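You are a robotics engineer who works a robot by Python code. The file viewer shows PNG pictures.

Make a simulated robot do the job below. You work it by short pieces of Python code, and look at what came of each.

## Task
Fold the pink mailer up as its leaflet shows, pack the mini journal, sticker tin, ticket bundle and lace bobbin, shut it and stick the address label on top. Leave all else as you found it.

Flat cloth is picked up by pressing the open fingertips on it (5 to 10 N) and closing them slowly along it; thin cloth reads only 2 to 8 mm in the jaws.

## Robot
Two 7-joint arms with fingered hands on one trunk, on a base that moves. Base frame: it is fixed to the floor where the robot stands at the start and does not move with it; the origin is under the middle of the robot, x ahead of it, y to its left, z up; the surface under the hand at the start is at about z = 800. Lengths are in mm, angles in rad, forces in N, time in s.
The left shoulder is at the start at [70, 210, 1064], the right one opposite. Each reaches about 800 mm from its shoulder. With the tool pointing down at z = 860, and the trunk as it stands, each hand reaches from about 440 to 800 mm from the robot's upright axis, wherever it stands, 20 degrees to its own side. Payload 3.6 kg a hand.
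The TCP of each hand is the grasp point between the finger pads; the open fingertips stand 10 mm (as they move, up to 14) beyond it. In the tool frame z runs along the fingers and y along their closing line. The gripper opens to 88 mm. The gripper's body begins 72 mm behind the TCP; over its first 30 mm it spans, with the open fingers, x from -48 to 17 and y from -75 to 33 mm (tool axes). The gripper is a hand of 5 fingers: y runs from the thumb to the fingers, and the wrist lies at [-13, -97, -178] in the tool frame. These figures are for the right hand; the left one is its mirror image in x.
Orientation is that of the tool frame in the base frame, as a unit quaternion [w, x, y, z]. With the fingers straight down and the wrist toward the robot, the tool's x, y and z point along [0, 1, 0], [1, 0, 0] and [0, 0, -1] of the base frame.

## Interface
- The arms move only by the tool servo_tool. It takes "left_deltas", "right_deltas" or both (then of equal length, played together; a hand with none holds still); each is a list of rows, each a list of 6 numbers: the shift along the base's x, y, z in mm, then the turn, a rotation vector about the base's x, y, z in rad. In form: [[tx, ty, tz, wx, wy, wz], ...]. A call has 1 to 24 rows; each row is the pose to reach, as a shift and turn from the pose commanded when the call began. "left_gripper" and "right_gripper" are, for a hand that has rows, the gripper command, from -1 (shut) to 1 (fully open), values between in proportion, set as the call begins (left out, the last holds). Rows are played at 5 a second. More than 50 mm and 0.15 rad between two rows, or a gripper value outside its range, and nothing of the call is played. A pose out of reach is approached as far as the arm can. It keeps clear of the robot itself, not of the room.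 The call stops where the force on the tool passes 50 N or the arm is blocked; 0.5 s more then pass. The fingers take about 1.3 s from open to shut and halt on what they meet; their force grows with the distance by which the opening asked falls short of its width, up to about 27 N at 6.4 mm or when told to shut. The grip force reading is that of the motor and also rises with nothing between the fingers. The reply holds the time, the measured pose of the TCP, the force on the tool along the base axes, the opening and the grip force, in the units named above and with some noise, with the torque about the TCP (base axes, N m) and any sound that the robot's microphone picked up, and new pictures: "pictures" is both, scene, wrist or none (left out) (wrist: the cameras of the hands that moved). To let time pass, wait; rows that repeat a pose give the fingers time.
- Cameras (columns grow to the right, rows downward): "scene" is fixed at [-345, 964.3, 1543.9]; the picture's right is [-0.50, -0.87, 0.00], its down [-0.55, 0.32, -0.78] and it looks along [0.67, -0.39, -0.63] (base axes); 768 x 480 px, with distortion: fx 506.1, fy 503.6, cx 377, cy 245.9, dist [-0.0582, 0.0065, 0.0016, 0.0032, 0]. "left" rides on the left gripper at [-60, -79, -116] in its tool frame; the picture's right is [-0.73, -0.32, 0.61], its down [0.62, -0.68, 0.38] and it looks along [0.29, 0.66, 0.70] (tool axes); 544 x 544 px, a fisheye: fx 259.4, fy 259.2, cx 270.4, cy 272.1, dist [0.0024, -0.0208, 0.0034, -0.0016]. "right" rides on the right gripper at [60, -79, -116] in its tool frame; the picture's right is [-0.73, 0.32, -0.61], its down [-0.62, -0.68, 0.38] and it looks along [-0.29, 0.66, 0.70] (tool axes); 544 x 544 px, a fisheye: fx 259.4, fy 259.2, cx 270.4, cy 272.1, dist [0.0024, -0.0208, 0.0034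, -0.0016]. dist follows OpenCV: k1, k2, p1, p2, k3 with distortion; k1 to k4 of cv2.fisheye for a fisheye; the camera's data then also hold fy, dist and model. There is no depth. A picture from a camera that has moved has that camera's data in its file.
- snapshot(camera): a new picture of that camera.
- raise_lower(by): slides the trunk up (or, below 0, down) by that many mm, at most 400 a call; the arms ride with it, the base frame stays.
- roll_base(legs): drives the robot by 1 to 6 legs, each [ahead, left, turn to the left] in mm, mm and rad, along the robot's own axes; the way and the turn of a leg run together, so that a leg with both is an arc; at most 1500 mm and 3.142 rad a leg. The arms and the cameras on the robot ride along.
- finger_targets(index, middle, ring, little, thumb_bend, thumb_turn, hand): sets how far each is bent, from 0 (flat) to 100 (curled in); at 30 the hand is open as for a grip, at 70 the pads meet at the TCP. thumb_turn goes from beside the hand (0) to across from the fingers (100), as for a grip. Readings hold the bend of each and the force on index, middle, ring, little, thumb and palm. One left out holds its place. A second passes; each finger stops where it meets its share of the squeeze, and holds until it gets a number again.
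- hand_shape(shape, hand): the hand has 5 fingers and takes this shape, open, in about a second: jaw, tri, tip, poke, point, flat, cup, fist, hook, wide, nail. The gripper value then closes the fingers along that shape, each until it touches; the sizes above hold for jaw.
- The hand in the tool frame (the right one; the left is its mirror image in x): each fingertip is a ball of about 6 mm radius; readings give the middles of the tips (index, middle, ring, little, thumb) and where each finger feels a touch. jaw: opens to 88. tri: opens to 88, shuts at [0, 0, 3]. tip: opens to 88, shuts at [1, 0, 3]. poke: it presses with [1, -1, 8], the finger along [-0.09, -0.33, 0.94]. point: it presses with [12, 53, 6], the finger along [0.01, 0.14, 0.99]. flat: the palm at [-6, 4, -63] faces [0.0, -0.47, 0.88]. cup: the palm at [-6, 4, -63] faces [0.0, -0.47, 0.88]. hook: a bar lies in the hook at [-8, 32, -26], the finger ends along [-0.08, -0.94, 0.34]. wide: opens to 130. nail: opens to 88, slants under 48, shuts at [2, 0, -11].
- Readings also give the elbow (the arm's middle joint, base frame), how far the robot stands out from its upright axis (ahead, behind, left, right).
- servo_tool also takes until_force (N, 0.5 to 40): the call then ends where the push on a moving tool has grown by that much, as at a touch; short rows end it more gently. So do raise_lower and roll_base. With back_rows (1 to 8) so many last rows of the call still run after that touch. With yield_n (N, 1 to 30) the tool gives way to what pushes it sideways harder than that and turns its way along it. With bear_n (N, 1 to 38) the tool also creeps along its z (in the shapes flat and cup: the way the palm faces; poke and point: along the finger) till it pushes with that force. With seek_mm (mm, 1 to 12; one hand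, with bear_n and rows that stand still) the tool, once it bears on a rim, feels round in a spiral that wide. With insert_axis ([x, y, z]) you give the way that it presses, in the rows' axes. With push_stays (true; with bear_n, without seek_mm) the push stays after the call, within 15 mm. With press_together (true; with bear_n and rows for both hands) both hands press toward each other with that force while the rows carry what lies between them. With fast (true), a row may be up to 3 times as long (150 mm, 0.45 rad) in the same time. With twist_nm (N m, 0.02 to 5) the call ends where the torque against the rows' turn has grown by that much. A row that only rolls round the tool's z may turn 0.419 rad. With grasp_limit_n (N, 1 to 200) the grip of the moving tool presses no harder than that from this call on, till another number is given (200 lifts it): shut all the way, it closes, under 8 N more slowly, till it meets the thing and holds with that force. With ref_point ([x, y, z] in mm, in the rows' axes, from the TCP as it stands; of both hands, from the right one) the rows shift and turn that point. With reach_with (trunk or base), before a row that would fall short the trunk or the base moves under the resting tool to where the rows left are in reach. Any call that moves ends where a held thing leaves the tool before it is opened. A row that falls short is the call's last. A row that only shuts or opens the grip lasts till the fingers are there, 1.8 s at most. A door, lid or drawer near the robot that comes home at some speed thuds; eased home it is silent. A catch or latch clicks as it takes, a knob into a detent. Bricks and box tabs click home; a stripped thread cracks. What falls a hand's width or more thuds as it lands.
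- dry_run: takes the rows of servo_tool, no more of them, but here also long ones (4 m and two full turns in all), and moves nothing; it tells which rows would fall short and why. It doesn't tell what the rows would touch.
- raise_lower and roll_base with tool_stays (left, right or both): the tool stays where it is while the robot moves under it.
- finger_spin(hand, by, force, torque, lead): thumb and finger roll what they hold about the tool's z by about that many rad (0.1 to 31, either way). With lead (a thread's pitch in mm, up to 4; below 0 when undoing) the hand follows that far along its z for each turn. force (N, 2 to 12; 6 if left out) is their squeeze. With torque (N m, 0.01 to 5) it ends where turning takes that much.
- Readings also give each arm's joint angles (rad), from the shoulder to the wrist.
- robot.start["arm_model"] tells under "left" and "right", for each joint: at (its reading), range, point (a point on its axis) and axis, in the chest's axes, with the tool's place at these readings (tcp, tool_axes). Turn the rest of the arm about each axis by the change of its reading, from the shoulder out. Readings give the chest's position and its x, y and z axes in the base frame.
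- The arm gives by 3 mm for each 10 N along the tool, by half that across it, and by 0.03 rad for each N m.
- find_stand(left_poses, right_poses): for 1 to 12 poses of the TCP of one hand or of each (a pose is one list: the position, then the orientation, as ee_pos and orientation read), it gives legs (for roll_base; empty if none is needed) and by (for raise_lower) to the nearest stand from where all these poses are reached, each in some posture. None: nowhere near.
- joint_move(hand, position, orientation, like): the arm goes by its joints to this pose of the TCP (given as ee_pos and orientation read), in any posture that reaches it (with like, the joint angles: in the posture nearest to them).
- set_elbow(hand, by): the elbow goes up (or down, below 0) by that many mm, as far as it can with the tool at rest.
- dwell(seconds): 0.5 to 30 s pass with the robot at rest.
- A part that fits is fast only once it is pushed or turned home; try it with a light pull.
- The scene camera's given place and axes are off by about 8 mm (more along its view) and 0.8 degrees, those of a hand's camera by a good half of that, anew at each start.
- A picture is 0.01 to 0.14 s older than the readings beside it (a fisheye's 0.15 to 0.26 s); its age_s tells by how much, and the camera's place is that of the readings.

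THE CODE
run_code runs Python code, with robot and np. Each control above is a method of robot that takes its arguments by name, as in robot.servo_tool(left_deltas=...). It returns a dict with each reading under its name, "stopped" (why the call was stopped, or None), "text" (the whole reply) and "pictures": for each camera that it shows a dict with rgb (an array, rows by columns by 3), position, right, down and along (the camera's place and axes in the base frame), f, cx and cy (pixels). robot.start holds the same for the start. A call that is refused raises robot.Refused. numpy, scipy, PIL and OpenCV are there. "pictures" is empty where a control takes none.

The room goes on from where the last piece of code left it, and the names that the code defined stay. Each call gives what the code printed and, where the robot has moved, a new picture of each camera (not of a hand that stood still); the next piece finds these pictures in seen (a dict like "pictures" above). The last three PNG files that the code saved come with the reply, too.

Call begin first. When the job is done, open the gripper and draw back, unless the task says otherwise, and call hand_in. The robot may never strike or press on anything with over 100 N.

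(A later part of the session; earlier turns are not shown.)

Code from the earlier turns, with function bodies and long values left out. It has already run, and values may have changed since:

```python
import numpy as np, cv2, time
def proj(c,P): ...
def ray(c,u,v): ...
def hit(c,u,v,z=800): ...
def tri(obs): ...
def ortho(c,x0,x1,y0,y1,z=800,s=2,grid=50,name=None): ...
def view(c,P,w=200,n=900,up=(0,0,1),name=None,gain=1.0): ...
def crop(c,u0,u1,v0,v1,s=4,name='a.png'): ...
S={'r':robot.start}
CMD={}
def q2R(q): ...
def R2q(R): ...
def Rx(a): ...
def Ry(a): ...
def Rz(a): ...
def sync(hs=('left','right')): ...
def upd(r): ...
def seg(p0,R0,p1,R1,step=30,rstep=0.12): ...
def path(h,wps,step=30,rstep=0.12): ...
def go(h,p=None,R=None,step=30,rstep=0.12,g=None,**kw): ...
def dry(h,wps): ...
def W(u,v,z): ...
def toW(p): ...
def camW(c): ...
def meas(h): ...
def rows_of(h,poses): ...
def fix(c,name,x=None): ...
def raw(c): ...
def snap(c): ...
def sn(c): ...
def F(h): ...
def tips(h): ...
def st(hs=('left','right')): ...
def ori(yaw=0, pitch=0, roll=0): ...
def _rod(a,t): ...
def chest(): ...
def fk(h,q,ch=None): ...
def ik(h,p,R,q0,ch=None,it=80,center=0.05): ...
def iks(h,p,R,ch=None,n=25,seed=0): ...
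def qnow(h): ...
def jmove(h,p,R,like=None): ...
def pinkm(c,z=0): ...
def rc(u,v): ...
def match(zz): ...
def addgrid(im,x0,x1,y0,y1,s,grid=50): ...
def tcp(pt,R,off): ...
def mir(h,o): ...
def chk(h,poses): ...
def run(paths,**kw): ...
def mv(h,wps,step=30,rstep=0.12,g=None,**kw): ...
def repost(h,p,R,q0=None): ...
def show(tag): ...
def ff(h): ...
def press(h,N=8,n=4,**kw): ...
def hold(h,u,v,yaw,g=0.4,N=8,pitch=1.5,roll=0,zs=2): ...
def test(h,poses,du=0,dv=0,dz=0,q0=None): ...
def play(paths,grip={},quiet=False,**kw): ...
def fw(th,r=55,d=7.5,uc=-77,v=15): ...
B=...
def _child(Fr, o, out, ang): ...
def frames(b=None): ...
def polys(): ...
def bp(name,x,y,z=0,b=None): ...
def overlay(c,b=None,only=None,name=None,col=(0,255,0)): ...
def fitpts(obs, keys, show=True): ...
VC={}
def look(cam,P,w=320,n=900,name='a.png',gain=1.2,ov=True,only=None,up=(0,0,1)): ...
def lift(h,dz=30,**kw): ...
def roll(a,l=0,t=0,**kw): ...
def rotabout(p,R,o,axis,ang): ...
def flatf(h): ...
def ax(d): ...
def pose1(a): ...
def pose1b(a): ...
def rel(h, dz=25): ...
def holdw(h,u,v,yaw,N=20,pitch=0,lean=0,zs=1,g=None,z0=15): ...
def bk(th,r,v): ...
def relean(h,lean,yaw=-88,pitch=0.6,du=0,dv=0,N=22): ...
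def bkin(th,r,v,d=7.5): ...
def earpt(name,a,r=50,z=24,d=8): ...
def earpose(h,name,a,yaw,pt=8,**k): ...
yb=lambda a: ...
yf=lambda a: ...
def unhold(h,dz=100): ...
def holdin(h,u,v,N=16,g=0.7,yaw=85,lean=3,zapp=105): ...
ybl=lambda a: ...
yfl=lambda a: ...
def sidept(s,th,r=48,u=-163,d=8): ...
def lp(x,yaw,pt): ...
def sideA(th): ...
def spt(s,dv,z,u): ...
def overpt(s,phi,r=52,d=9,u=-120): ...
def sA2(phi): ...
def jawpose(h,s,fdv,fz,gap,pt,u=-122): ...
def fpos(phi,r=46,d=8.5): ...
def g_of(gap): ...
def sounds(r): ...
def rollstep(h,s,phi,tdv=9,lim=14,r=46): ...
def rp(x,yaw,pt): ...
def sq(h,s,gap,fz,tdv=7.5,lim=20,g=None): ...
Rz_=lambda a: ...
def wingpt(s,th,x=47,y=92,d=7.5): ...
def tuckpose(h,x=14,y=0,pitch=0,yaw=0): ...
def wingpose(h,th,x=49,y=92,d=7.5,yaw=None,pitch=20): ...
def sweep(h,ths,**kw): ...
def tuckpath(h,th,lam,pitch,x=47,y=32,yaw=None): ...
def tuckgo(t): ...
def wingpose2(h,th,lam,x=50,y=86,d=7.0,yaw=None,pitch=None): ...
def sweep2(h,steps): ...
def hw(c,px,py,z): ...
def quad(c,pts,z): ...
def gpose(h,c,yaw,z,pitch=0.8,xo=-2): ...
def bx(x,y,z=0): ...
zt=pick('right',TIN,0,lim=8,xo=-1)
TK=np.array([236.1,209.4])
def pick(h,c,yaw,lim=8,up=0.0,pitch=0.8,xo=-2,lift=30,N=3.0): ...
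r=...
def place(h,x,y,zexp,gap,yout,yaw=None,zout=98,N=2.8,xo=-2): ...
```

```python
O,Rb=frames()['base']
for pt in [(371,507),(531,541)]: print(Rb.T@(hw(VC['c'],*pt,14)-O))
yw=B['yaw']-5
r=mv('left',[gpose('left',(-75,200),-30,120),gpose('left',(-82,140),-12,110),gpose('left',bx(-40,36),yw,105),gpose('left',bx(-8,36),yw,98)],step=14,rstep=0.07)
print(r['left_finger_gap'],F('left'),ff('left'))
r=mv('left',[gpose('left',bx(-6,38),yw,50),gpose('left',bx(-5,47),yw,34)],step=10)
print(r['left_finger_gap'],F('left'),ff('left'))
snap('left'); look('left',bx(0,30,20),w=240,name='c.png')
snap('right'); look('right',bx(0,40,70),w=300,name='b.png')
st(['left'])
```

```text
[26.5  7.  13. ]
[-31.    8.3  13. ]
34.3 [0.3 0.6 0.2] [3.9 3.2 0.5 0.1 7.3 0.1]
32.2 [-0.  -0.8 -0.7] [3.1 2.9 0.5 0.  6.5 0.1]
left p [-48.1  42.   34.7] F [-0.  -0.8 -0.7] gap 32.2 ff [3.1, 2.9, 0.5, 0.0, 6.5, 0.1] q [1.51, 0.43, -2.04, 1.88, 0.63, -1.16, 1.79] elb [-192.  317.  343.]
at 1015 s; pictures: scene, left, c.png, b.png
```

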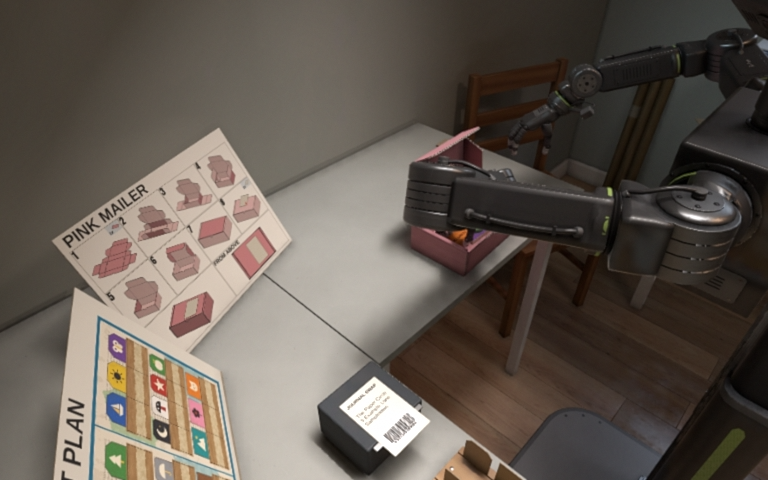

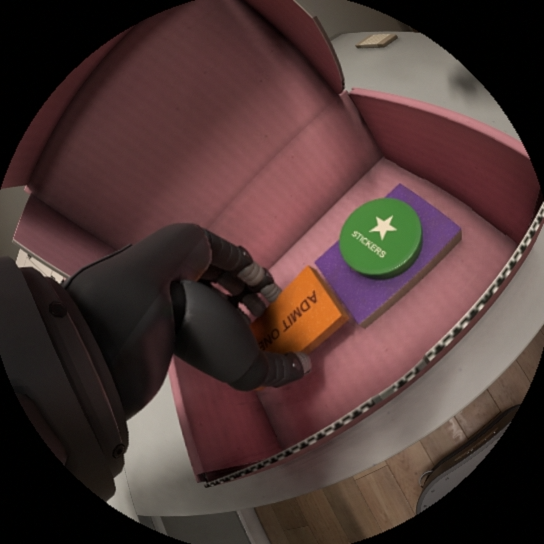

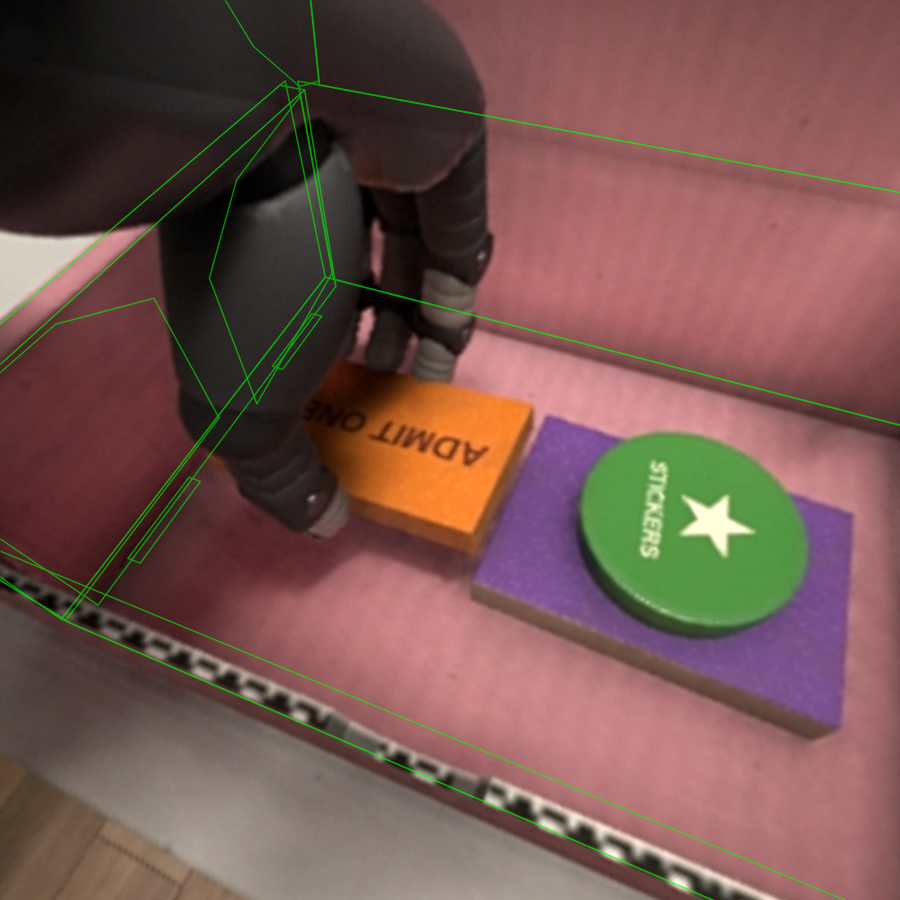

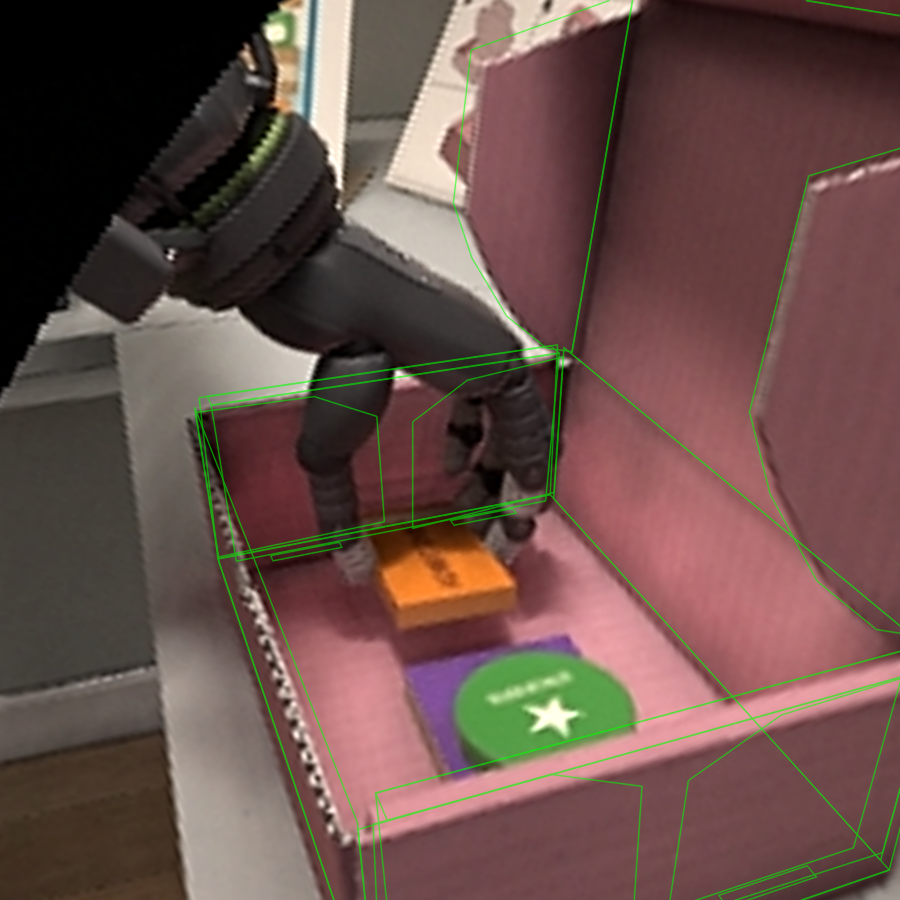

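```python
tb=lambda c,p,z: (Rb.T@(hw(c,*p,z)-O))[:2].round(1)
a=[tb(VC['c'],p,33) for p in [(533,405),(474,535)]]; b=[tb(VC['c'],p,14) for p in [(546,416),(473,582)]]
print(a,b)
dy=float(np.clip(2.5-(min(a[0][1],a[1][1])-max(b[0][1],b[1][1])),0,3)); print('dy',dy)
yy=47+dy
mv('left',[gpose('left',bx(-5,yy),yw,21)],step=6)
r=go('left',gpose('left',bx(-5,yy),yw,8)[0],step=2,until_force=2.8)
print('down',meas('left')[0],F('left'),ff('left'))
sync(['left']); p,R=CMD['left']
r=play({'left':[(p,R)]*5},grip={'left':g_of(52)},grasp_limit_n=20)
rel('left',20)
mv('left',[gpose('left',bx(-6,38),yw,52),gpose('left',bx(-8,36),yw,98),gpose('left',bx(-44,36),yw,105),gpose('left',(-84,150),-14,112),gpose('left',(-60,230),-45,140)],step=14)
snap('left'); look('left',bx(0,0,40),w=300,name='c.png')
snap('right'); look('right',bx(0,0,40),w=300,name='b.png')
st()
```

```text
[array([11.8, 11.8]), array([-28.3,  13.5])] [array([25.2,  9.6]), array([-30.8,  12.2])]
dy 2.8999999999999986
down [-48.8  46.9  18.3] [-0.3 -0.4  0.5] [3.7 3.  2.3 0.  7.1 0. ]
left p [-61.  229.5 139.2] F [-0.8 -0.3  0.4] gap 56.2 ff [0.1, 0.1, 0.0, 0.0, 0.1, 0.0] q [1.87, 1.18, -2.13, 1.99, 1.55, -0.6, 0.02] elb [-342.  487.  404.]
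right p [ -30.8 -258.2  130.7] F [ 0.5 -0.1  0.3] gap 65.2 ff [0.1, 0.1, 0.1, 0.1, 0.0, 0.0] q [1.82, 1.15, -2.1, 1.81, 1.77, -0.6, -0.27] elb [-339. -476.  398.]
at 1027 s; pictures: scene, left, c.png, b.png
```

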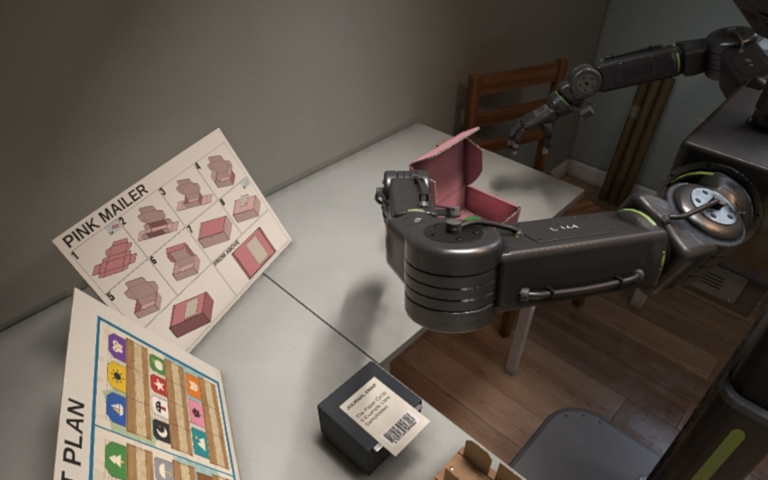

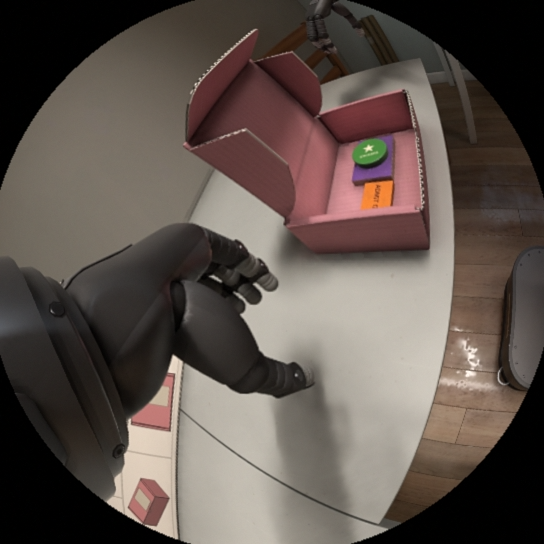

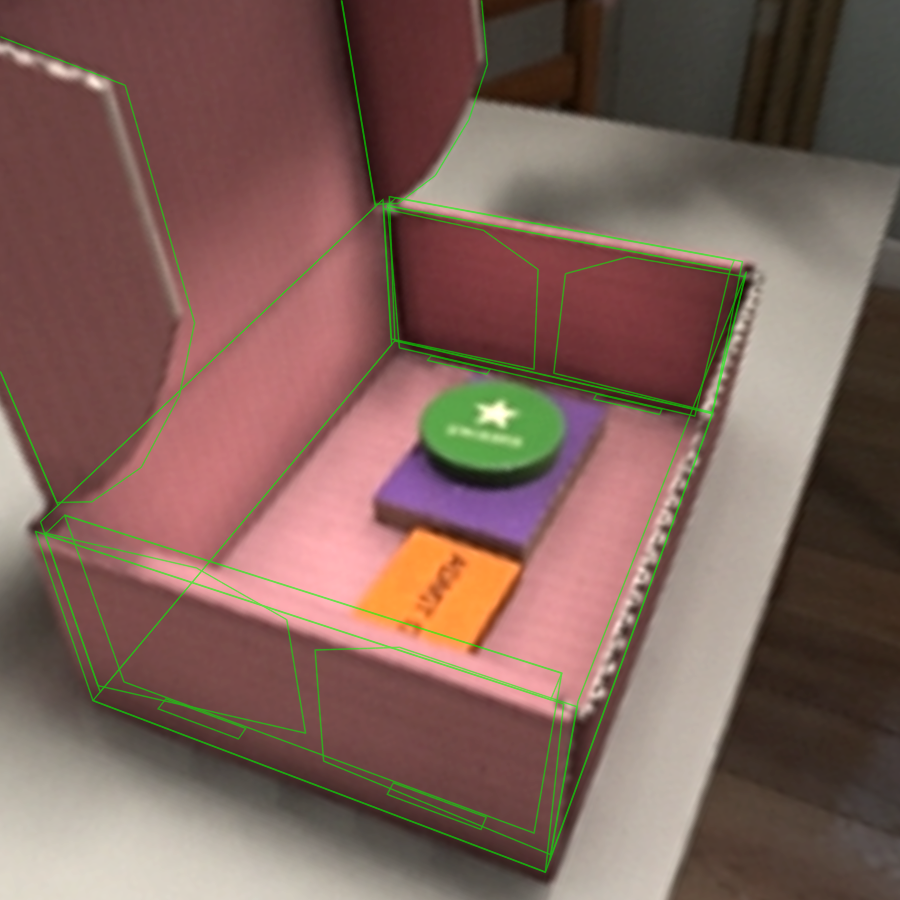

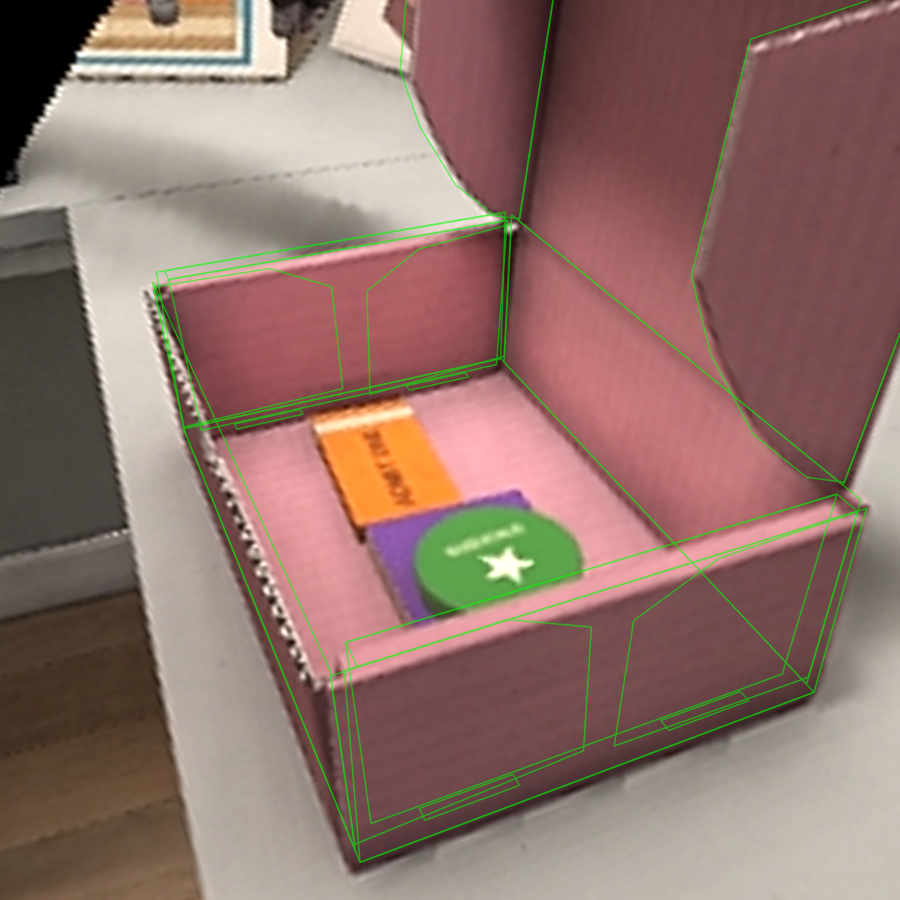

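```python
print([tb(VC['b'],p,11) for p in [(313,411),(408,398),(364,526)]],[tb(VC['c'],p,11) for p in [(415,528),(521,568)]])
BO=np.array([264.7,-336.2])
mv('right',[([90,-310,125],ori(8,2))],step=25,g=1.0)
upd(robot.raise_lower(by=-20)); sync()
roll(150,0,0)
mv('right',[gpose('right',BO,6,55)],step=20)
snap('right'); look('right',[BO[0],BO[1],5],w=200,name='b.png',ov=False,gain=1.5)
snap('left'); look('left',[BO[0],BO[1],5],w=200,name='c.png',ov=False,gain=1.5)
st(); print(tips('right'))
```

```text
[array([-23.2,  84.6]), array([15.5, 78.6]), array([-29. ,   7.4])] [array([ 8.3, 11.2]), array([-32.1,  15.5])]
base [-399.     0.2] -0.2 None
left p [ 88.1 230.2 121.3] F [-0.2 -0.2 -0.2] gap 56.2 ff [0.1, 0.1, 0.0, 0.1, 0.0, 0.1] q [1.89, 1.18, -2.14, 2.0, 1.56, -0.6, 0.02] elb [-190.  488.  385.]
right p [ 264.1 -335.2   56. ] F [-0.1 -0.2  0. ] gap 82.1 ff [0.1, 0.1, 0.0, 0.1, 0.0, 0.0] q [1.61, 0.8, -2.09, 1.16, 1.55, -0.49, 0.38] elb [ -99. -409.  351.]
[[ 312.6 -324.7   54.7]
 [ 315.  -338.7   53.2]
 [ 315.6 -353.1   57.2]
 [ 312.8 -365.8   71.3]
 [ 214.5 -339.9   53.7]]
at 1035 s; pictures: scene, right, left, b.png, c.png
```

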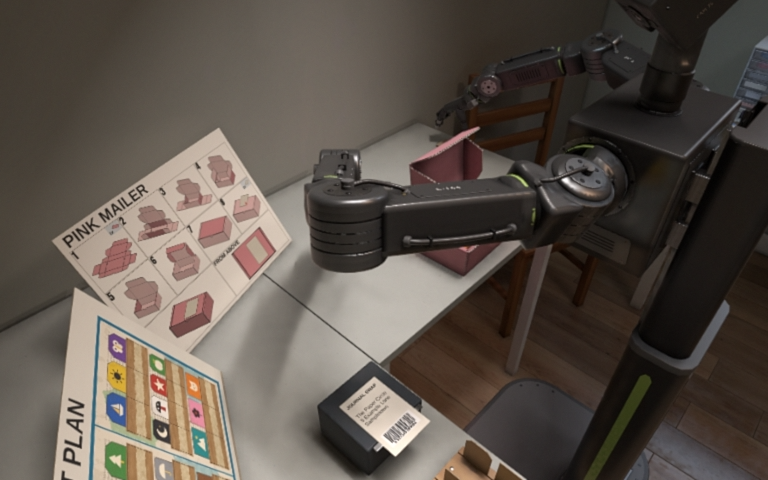

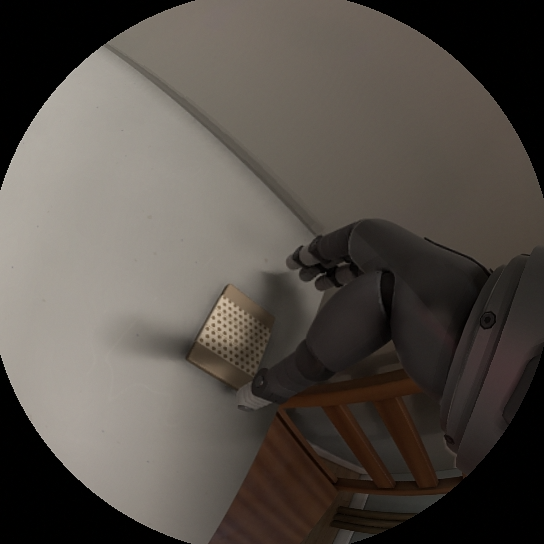

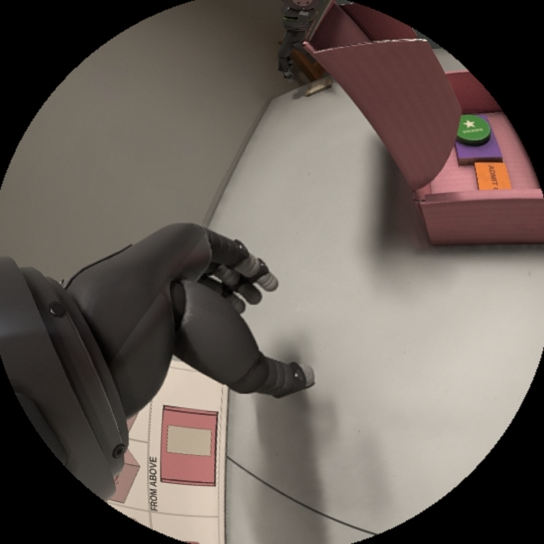

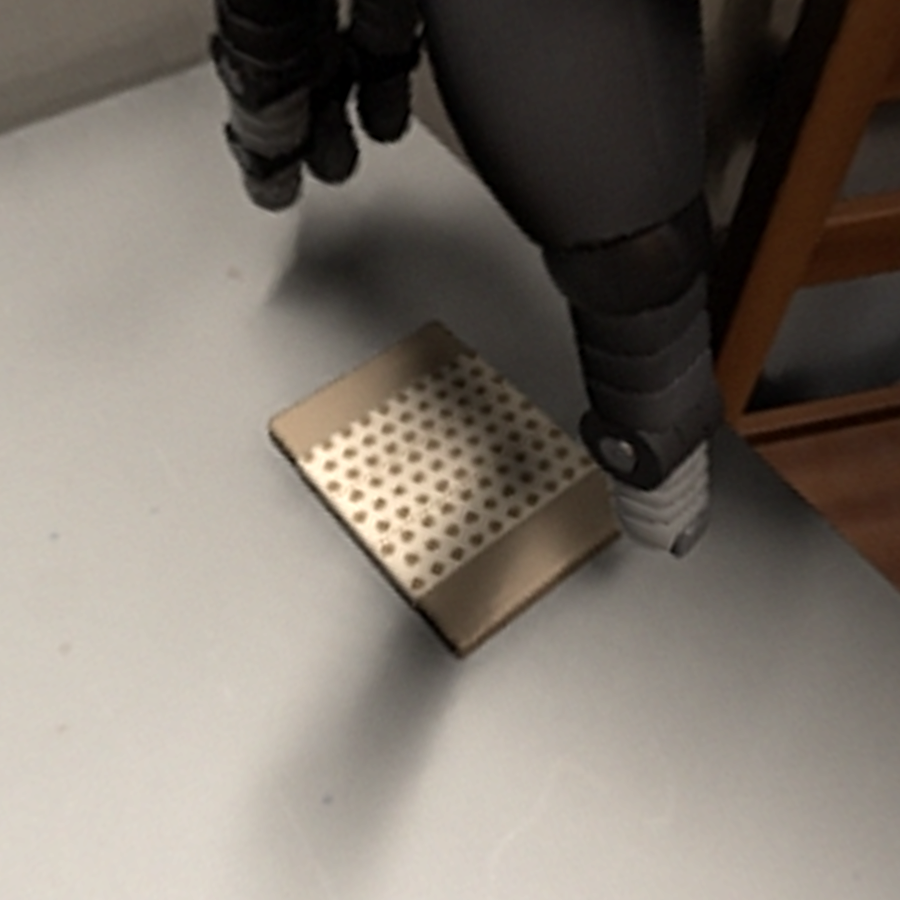

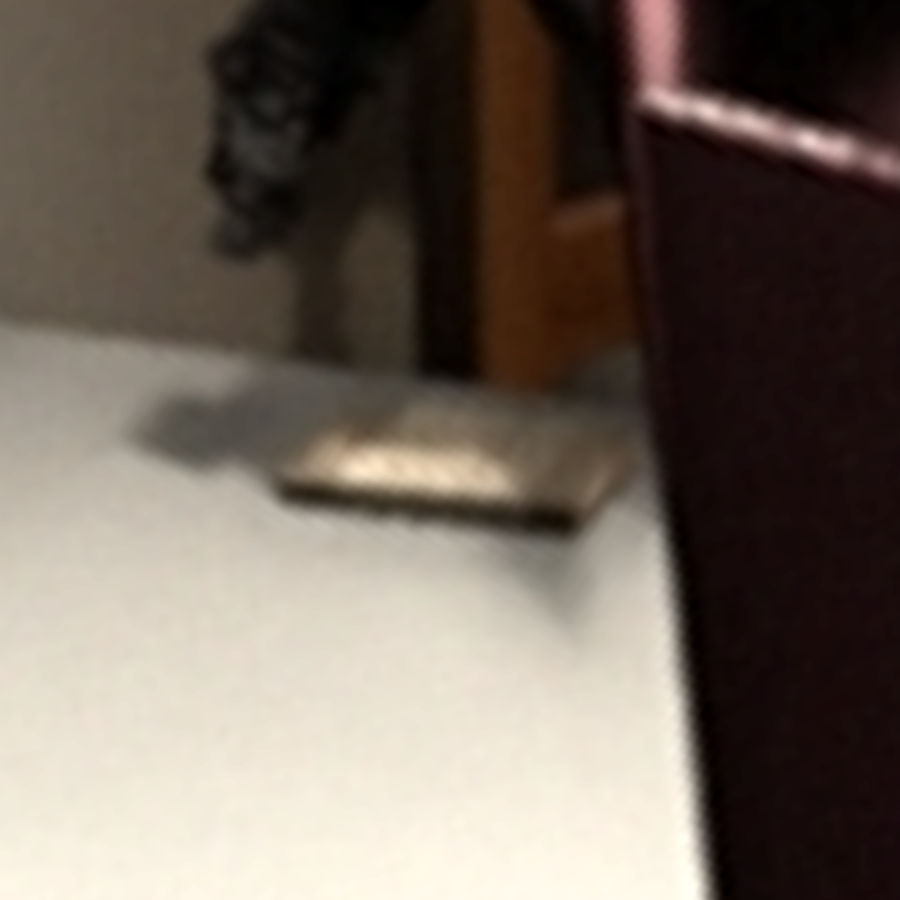

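```python
for z in [4,6]: Q=quad(VC['b'],[(268,421),(436,319),(630,520),(459,647)],z)
print(hw(VC['b'],461,658,0),hw(VC['b'],459,647,4),hw(VC['b'],459,647,6))
BO=Q.mean(0)[:2]
mv('right',[gpose('right',BO,6,22)],step=10)
p,R=gpose('right',BO,6,0)
r=go('right',p+[0,0,3],step=2,until_force=3.0)
print('touch',meas('right')[0],tips('right')[[0,1,4],2],F('right'),ff('right'))
sync(['right']); q,_=CMD['right']; q=np.array([p[0],p[1],q[2]])
r=play({'right':[(q,R)]*4},bear_n=2.5,insert_axis=[0,0,-1],push_stays=True)
print('bear',meas('right')[0],tips('right')[[0,1,4],2],F('right'),ff('right'))
snap('right'); look('right',[BO[0],BO[1],5],w=180,name='b.png',ov=False,gain=1.5)
q,_=CMD['right']
r=play({'right':[(q,R)]*9},grip={'right':-1},grasp_limit_n=6,bear_n=2.5,insert_axis=[0,0,-1],push_stays=True)
print('closed',r['right_finger_gap'],meas('right')[0],tips('right')[[0,1,4]].ravel(),F('right'),ff('right'))
snap('right'); look('right',[BO[0],BO[1],5],w=180,name='c.png',ov=False,gain=1.5)
```

```text
z 4 centre [ 262.3 -333.2    4. ] len [49.6, 71.2, 46.2, 69.7] dir [-83.0, -176.8, 95.3, 5.9]
z 6 centre [ 261.2 -332.5    6. ] len [49.0, 70.3, 45.6, 68.8] dir [-83.0, -176.8, 95.3, 5.9]
[ 224.3 -313.     0. ] [ 225.1 -313.     4. ] [ 224.4 -312.6    6. ]
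touch [ 260.1 -331.8    8.4] [7.2 6.2 5.9] [-0.5 -0.7  0.9] [0.  0.9 0.  0.  0.  0. ]
bear [ 262.  -329.8    9.2] [7.8 6.6 7. ] [-0.2 -1.8  1.8] [0.1 1.9 0.  0.  0.  0. ]
closed 65.9 [ 261.2 -329.5    9.7] [ 299.5 -320.6    6.9  301.9 -334.5    7.2  222.8 -333.5    7.5] [ 1.3 -0.7  2.9] [3.7 3.  0.9 0.1 7.5 0. ]
at 1047 s; pictures: scene, right, b.png, c.png
```

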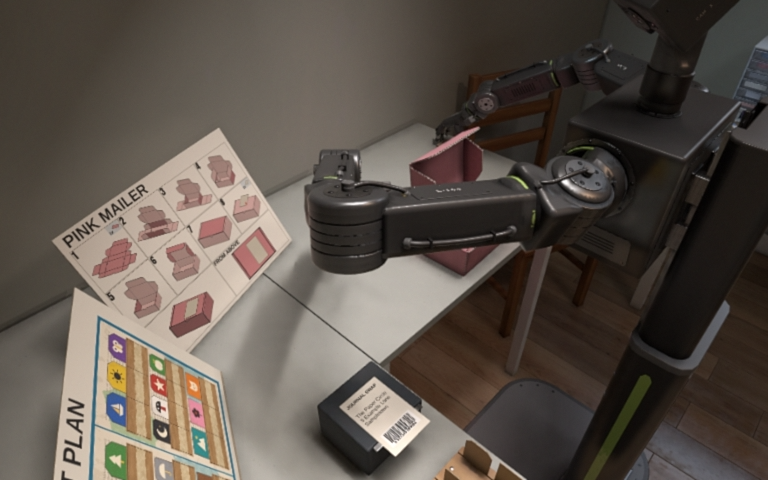

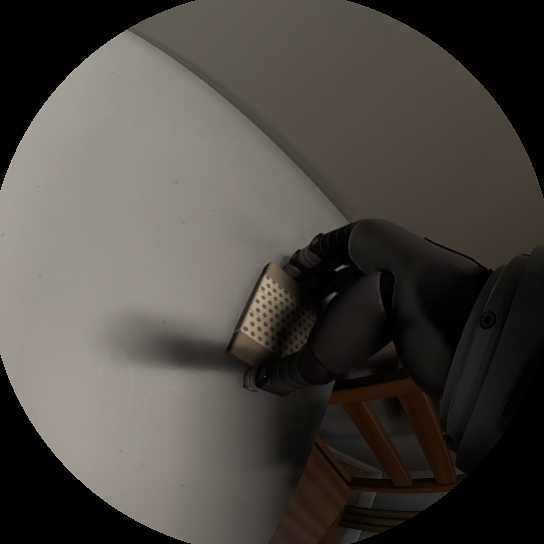

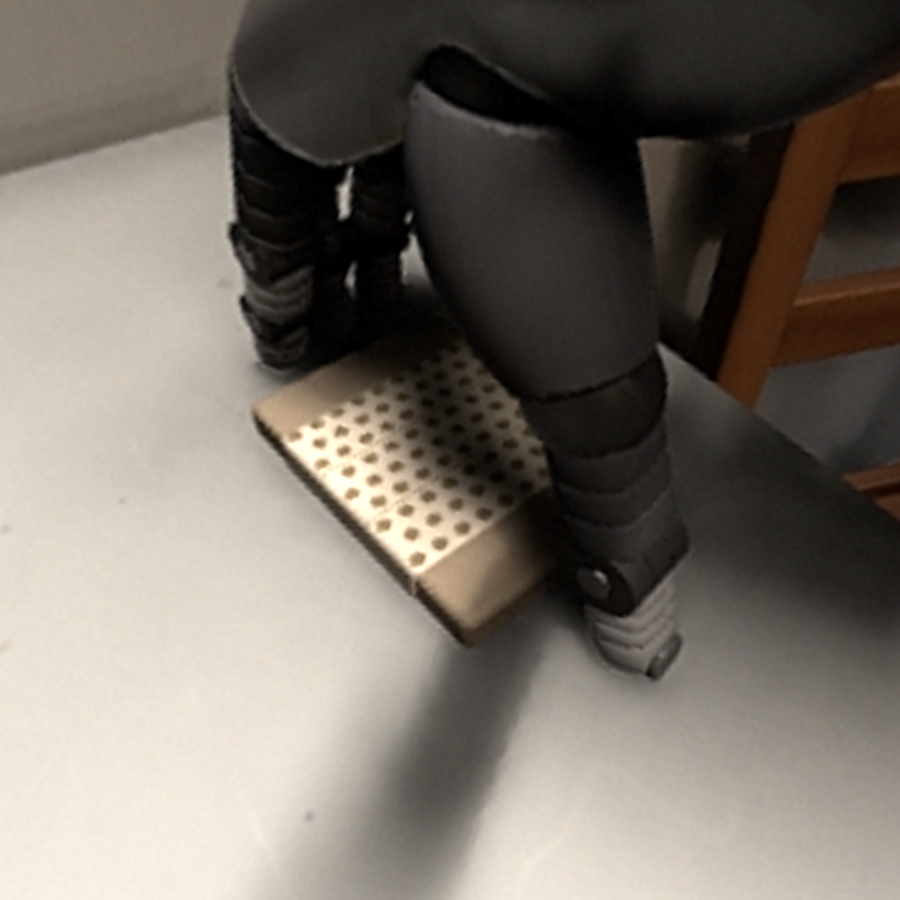

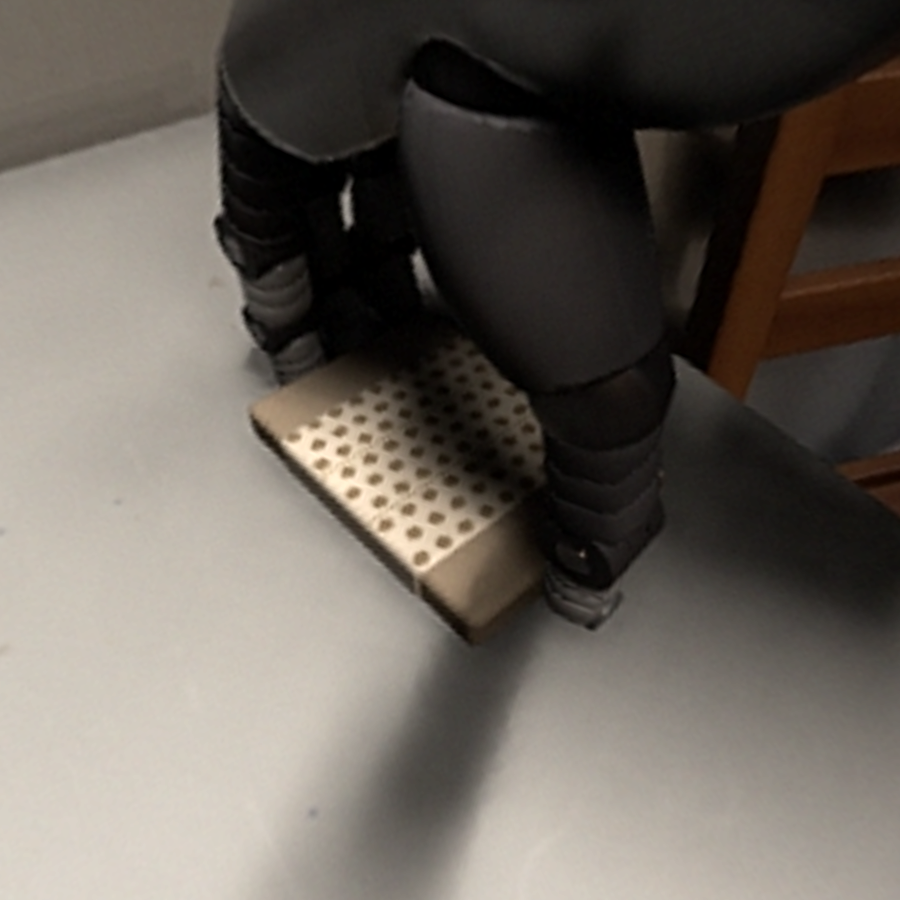

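```python
st()
sync(['right']); q,R=CMD['right']; zb=meas('right')[0][2]
r=play({'right':seg(q,R,q+[0,0,16],R,4)})
print('lifted',r['right_finger_gap'],F('right'),ff('right'))
r=upd(robot.dwell(seconds=1.5))
print('later',r['right_finger_gap'],F('right'),ff('right'),meas('right')[0])
snap('right'); look('right',meas('right')[0],w=180,name='b.png',ov=False,gain=1.5)
snap('left'); look('left',meas('right')[0],w=200,name='c.png',ov=False,gain=1.5)
```

```text
left p [ 88.1 230.4 121.2] F [ 0.6 -0.3 -0.3] gap 56.2 ff [0.0, 0.0, 0.0, 0.0, 0.0, 0.1] q [1.89, 1.18, -2.14, 2.0, 1.56, -0.61, 0.02] elb [-194.  486.  384.]
right p [ 261.2 -329.5    9.7] F [ 1.3 -0.7  2.9] gap 65.9 ff [3.7, 3.0, 0.9, 0.1, 7.5, 0.0] q [1.53, 0.74, -2.12, 1.1, 1.54, -0.41, 0.41] elb [ -93. -399.  329.]
lifted 66.0 [ 0.1 -0.5 -0.3] [3.8 1.6 0.9 0.  6.5 0. ]
later 66.0 [0.  0.8 0.1] [3.8 1.6 1.1 0.  6.5 0.1] [ 262.1 -329.3   25.8]
at 1050 s; pictures: scene, right, b.png, c.png
```

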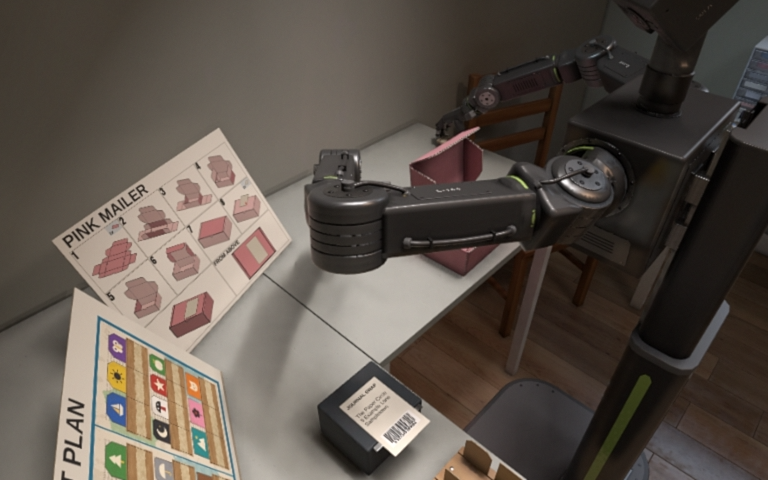

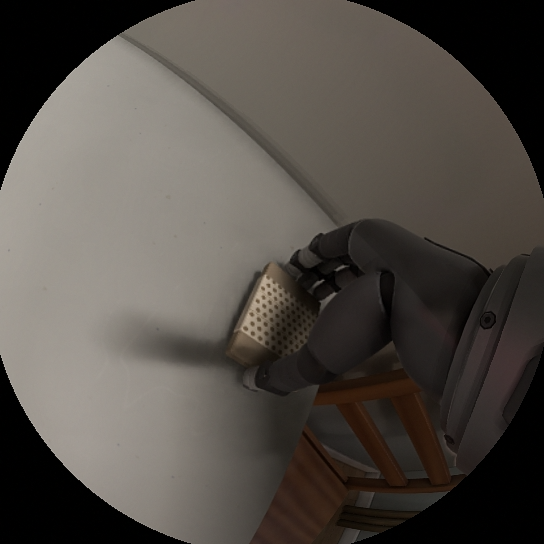

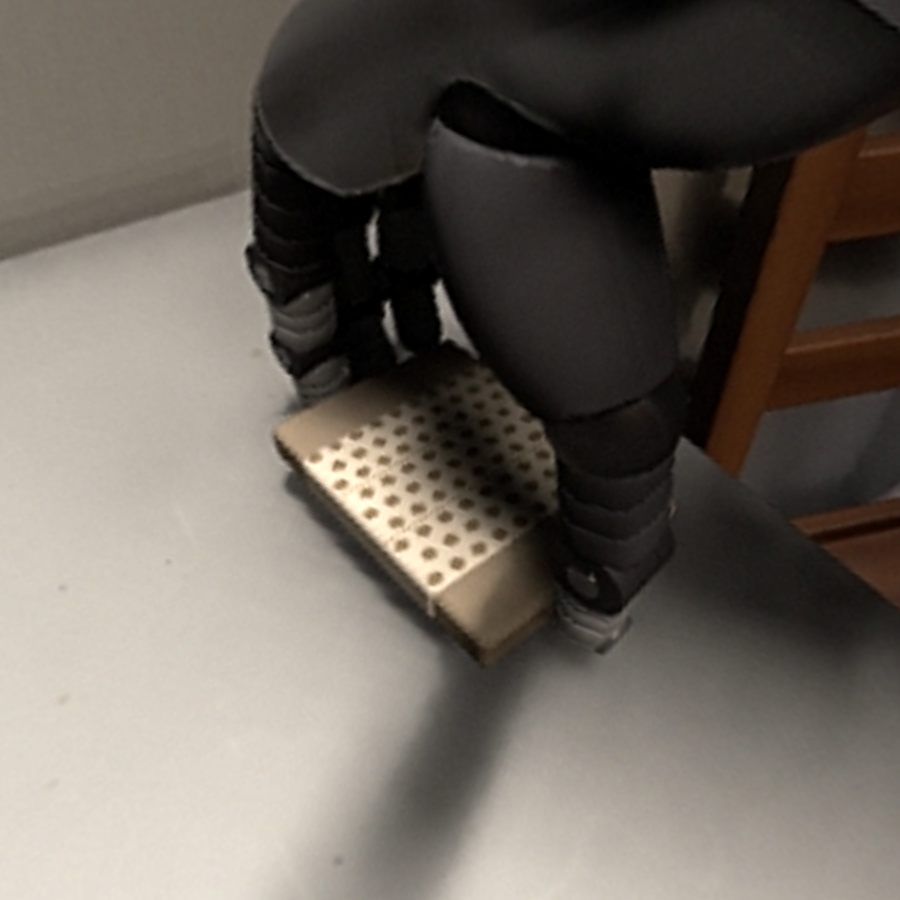

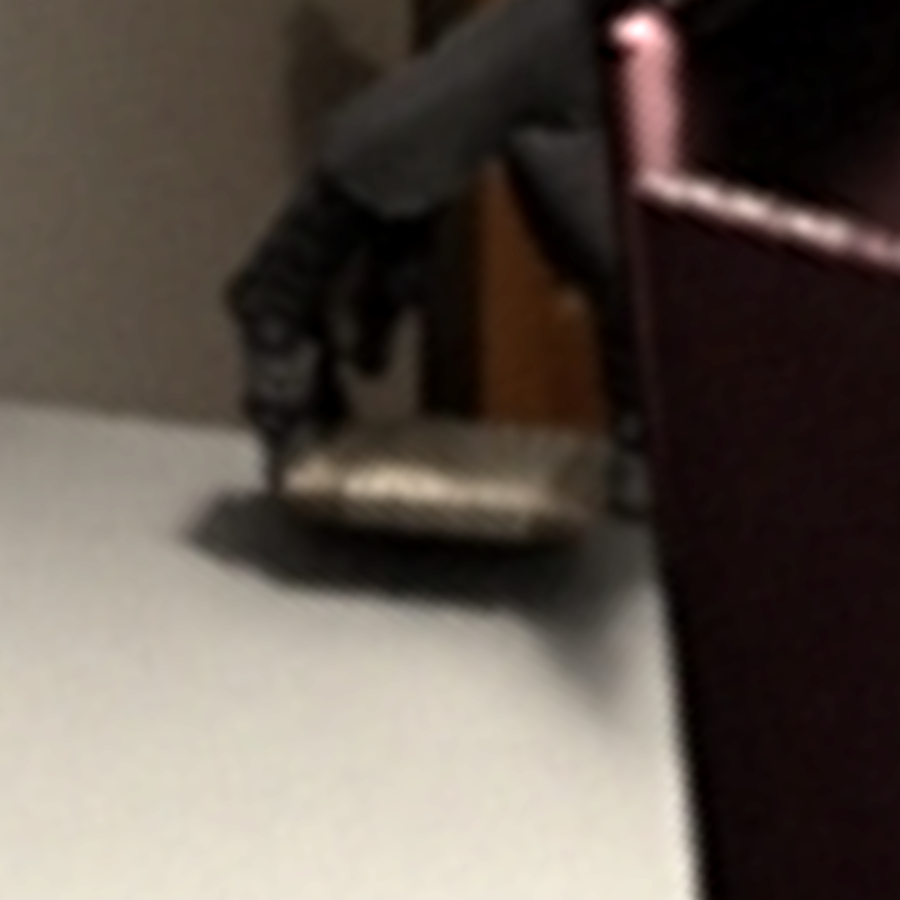

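```python
r=mv('right',[gpose('right',(235,-295),6,38)],step=10)
roll(-155,3,0)
print(S['r']['right_finger_gap'],ff('right'))
r=mv('right',[gpose('right',(-20,-260),12,42),gpose('right',(-80,-205),14,70),gpose('right',(-84,-185),12,102),gpose('right',bx(-44,-20),B['yaw']+4,102),gpose('right',bx(-25,40),B['yaw'],98),gpose('right',bx(-4,46),B['yaw'],92),gpose('right',bx(-4,46),B['yaw'],45)],step=13,rstep=0.06)
print(r['right_finger_gap'],F('right'),ff('right'))
snap('right'); look('right',bx(0,30,20),w=260,name='b.png')
snap('left'); look('left',bx(0,10,50),w=300,name='c.png')
st()
```

```text
base [-553.3    6.6] -0.2 None
65.0 [3.8 1.8 0.9 0.  6.3 0. ]
64.1 [-0.2 -0.2  0.2] [3.7 1.5 1.1 0.1 6.3 0. ]
left p [-65.2 233.6 120.6] F [-0.5  0.1  0.4] gap 56.2 ff [0.1, 0.1, 0.1, 0.0, 0.1, 0.0] q [1.87, 1.18, -2.11, 2.0, 1.56, -0.62, 0.02] elb [-346.  490.  382.]
right p [-47.4  47.4  44.6] F [-0.2 -0.2  0.2] gap 64.1 ff [3.7, 1.5, 1.1, 0.1, 6.3, 0.0] q [1.59, 0.18, -2.01, 1.74, 0.79, -1.19, 1.81] elb [-182. -237.  351.]
at 1063 s; pictures: scene, right, left, b.png, c.png
```

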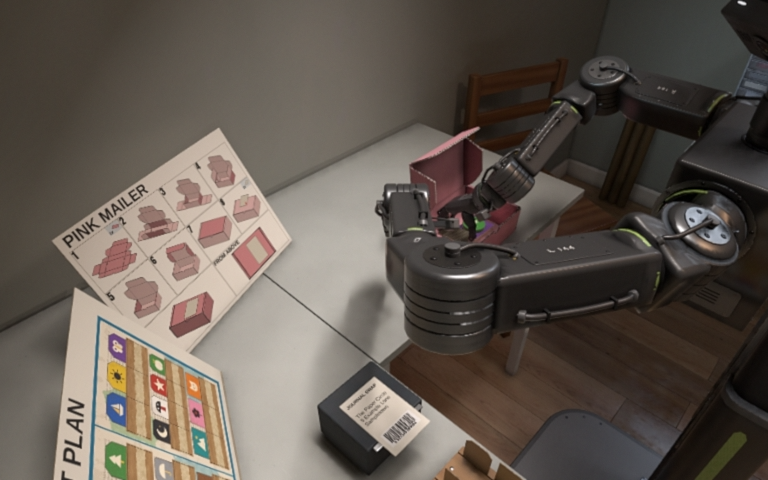

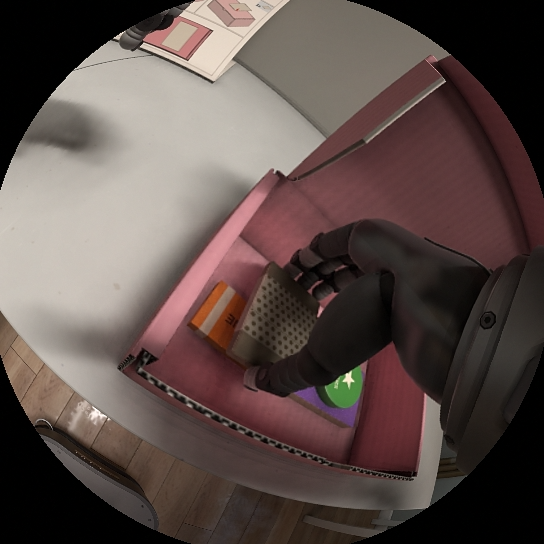

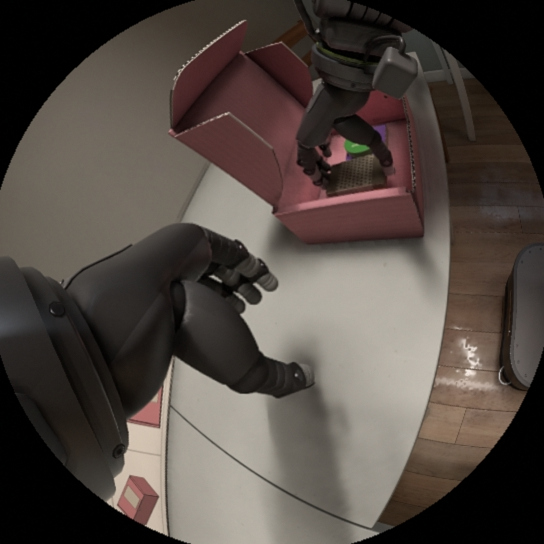

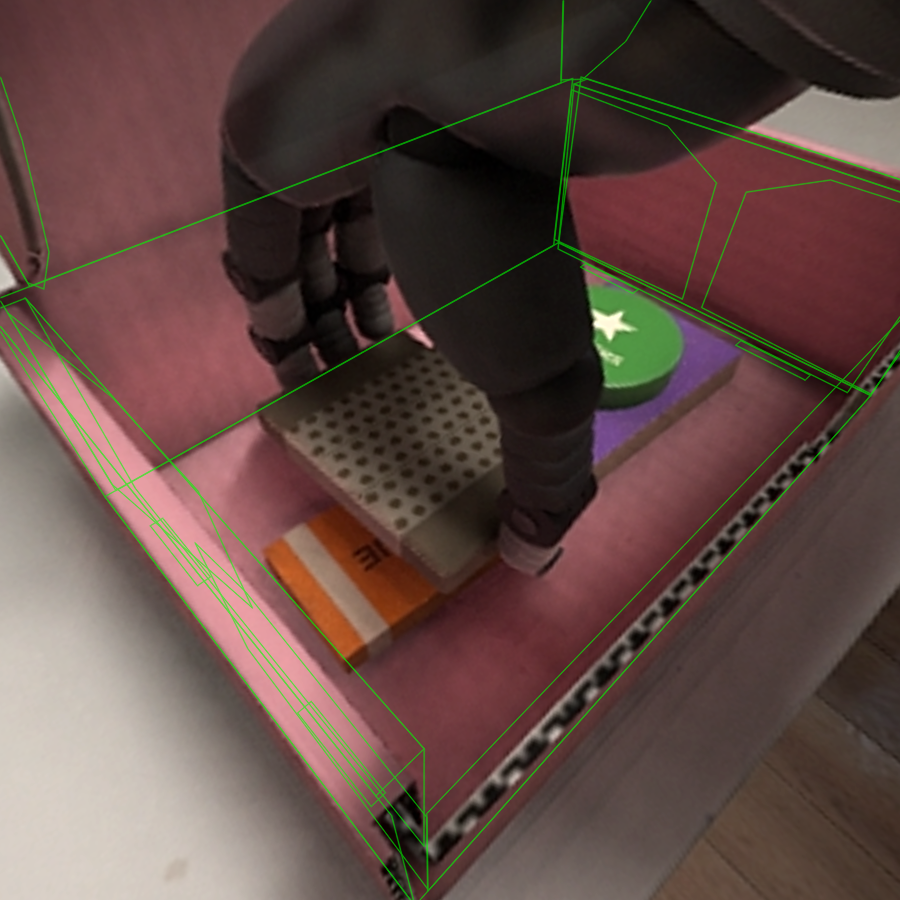

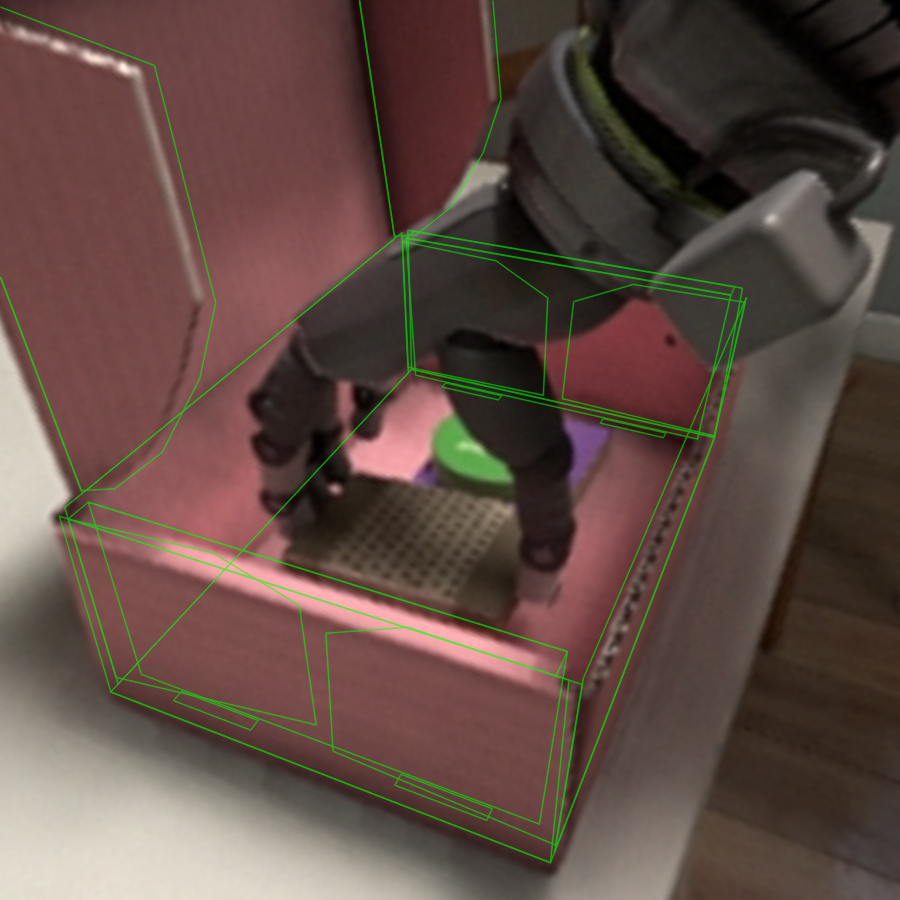

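```python
mv('right',[gpose('right',bx(-4,46),B['yaw'],24)],step=5)
print(meas('right')[0],F('right'),ff('right'))
r=go('right',gpose('right',bx(-4,46),B['yaw'],18)[0],step=1.5,until_force=3)
print('down',meas('right')[0],F('right'),ff('right'))
sync(['right']); p,R=CMD['right']
r=play({'right':[(p,R)]*5},grip={'right':g_of(79)},grasp_limit_n=20)
print(r['right_finger_gap'],F('right'),ff('right'))
rel('right',25)
mv('right',[gpose('right',bx(-4,44),B['yaw'],98),gpose('right',bx(-30,20),B['yaw'],108),gpose('right',bx(-50,-20),B['yaw']+4,112)],step=14)
snap('right'); look('right',bx(0,0,20),w=300,name='b.png')
snap('left'); look('left',bx(0,10,50),w=300,name='c.png')
st()
```

```text
[-48.1  47.3  24.7] [ 0.5 -1.   0.7] [3.8 1.5 1.1 0.1 6.4 0. ]
down [-47.2  47.8  20.6] [-0.4  0.   0.9] [3.9 1.5 1.  0.  6.6 0. ]
77.8 [-0.4  0.7 -0.2] [0.1 0.1 0.1 0.  0.  0. ]
left p [-65.2 233.5 120.7] F [ 0.4  0.5 -0.6] gap 56.2 ff [0.1, 0.1, 0.0, 0.0, 0.0, 0.0] q [1.86, 1.18, -2.11, 1.99, 1.55, -0.61, 0.02] elb [-349.  491.  383.]
right p [-89.8 -20.6 113.1] F [-0.6 -0.3 -0.2] gap 77.8 ff [0.1, 0.1, 0.0, 0.1, 0.0, 0.0] q [1.81, 0.43, -2.06, 2.12, 0.84, -1.19, 1.81] elb [-203. -308.  413.]
at 1072 s; pictures: scene, right, b.png, c.png
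```

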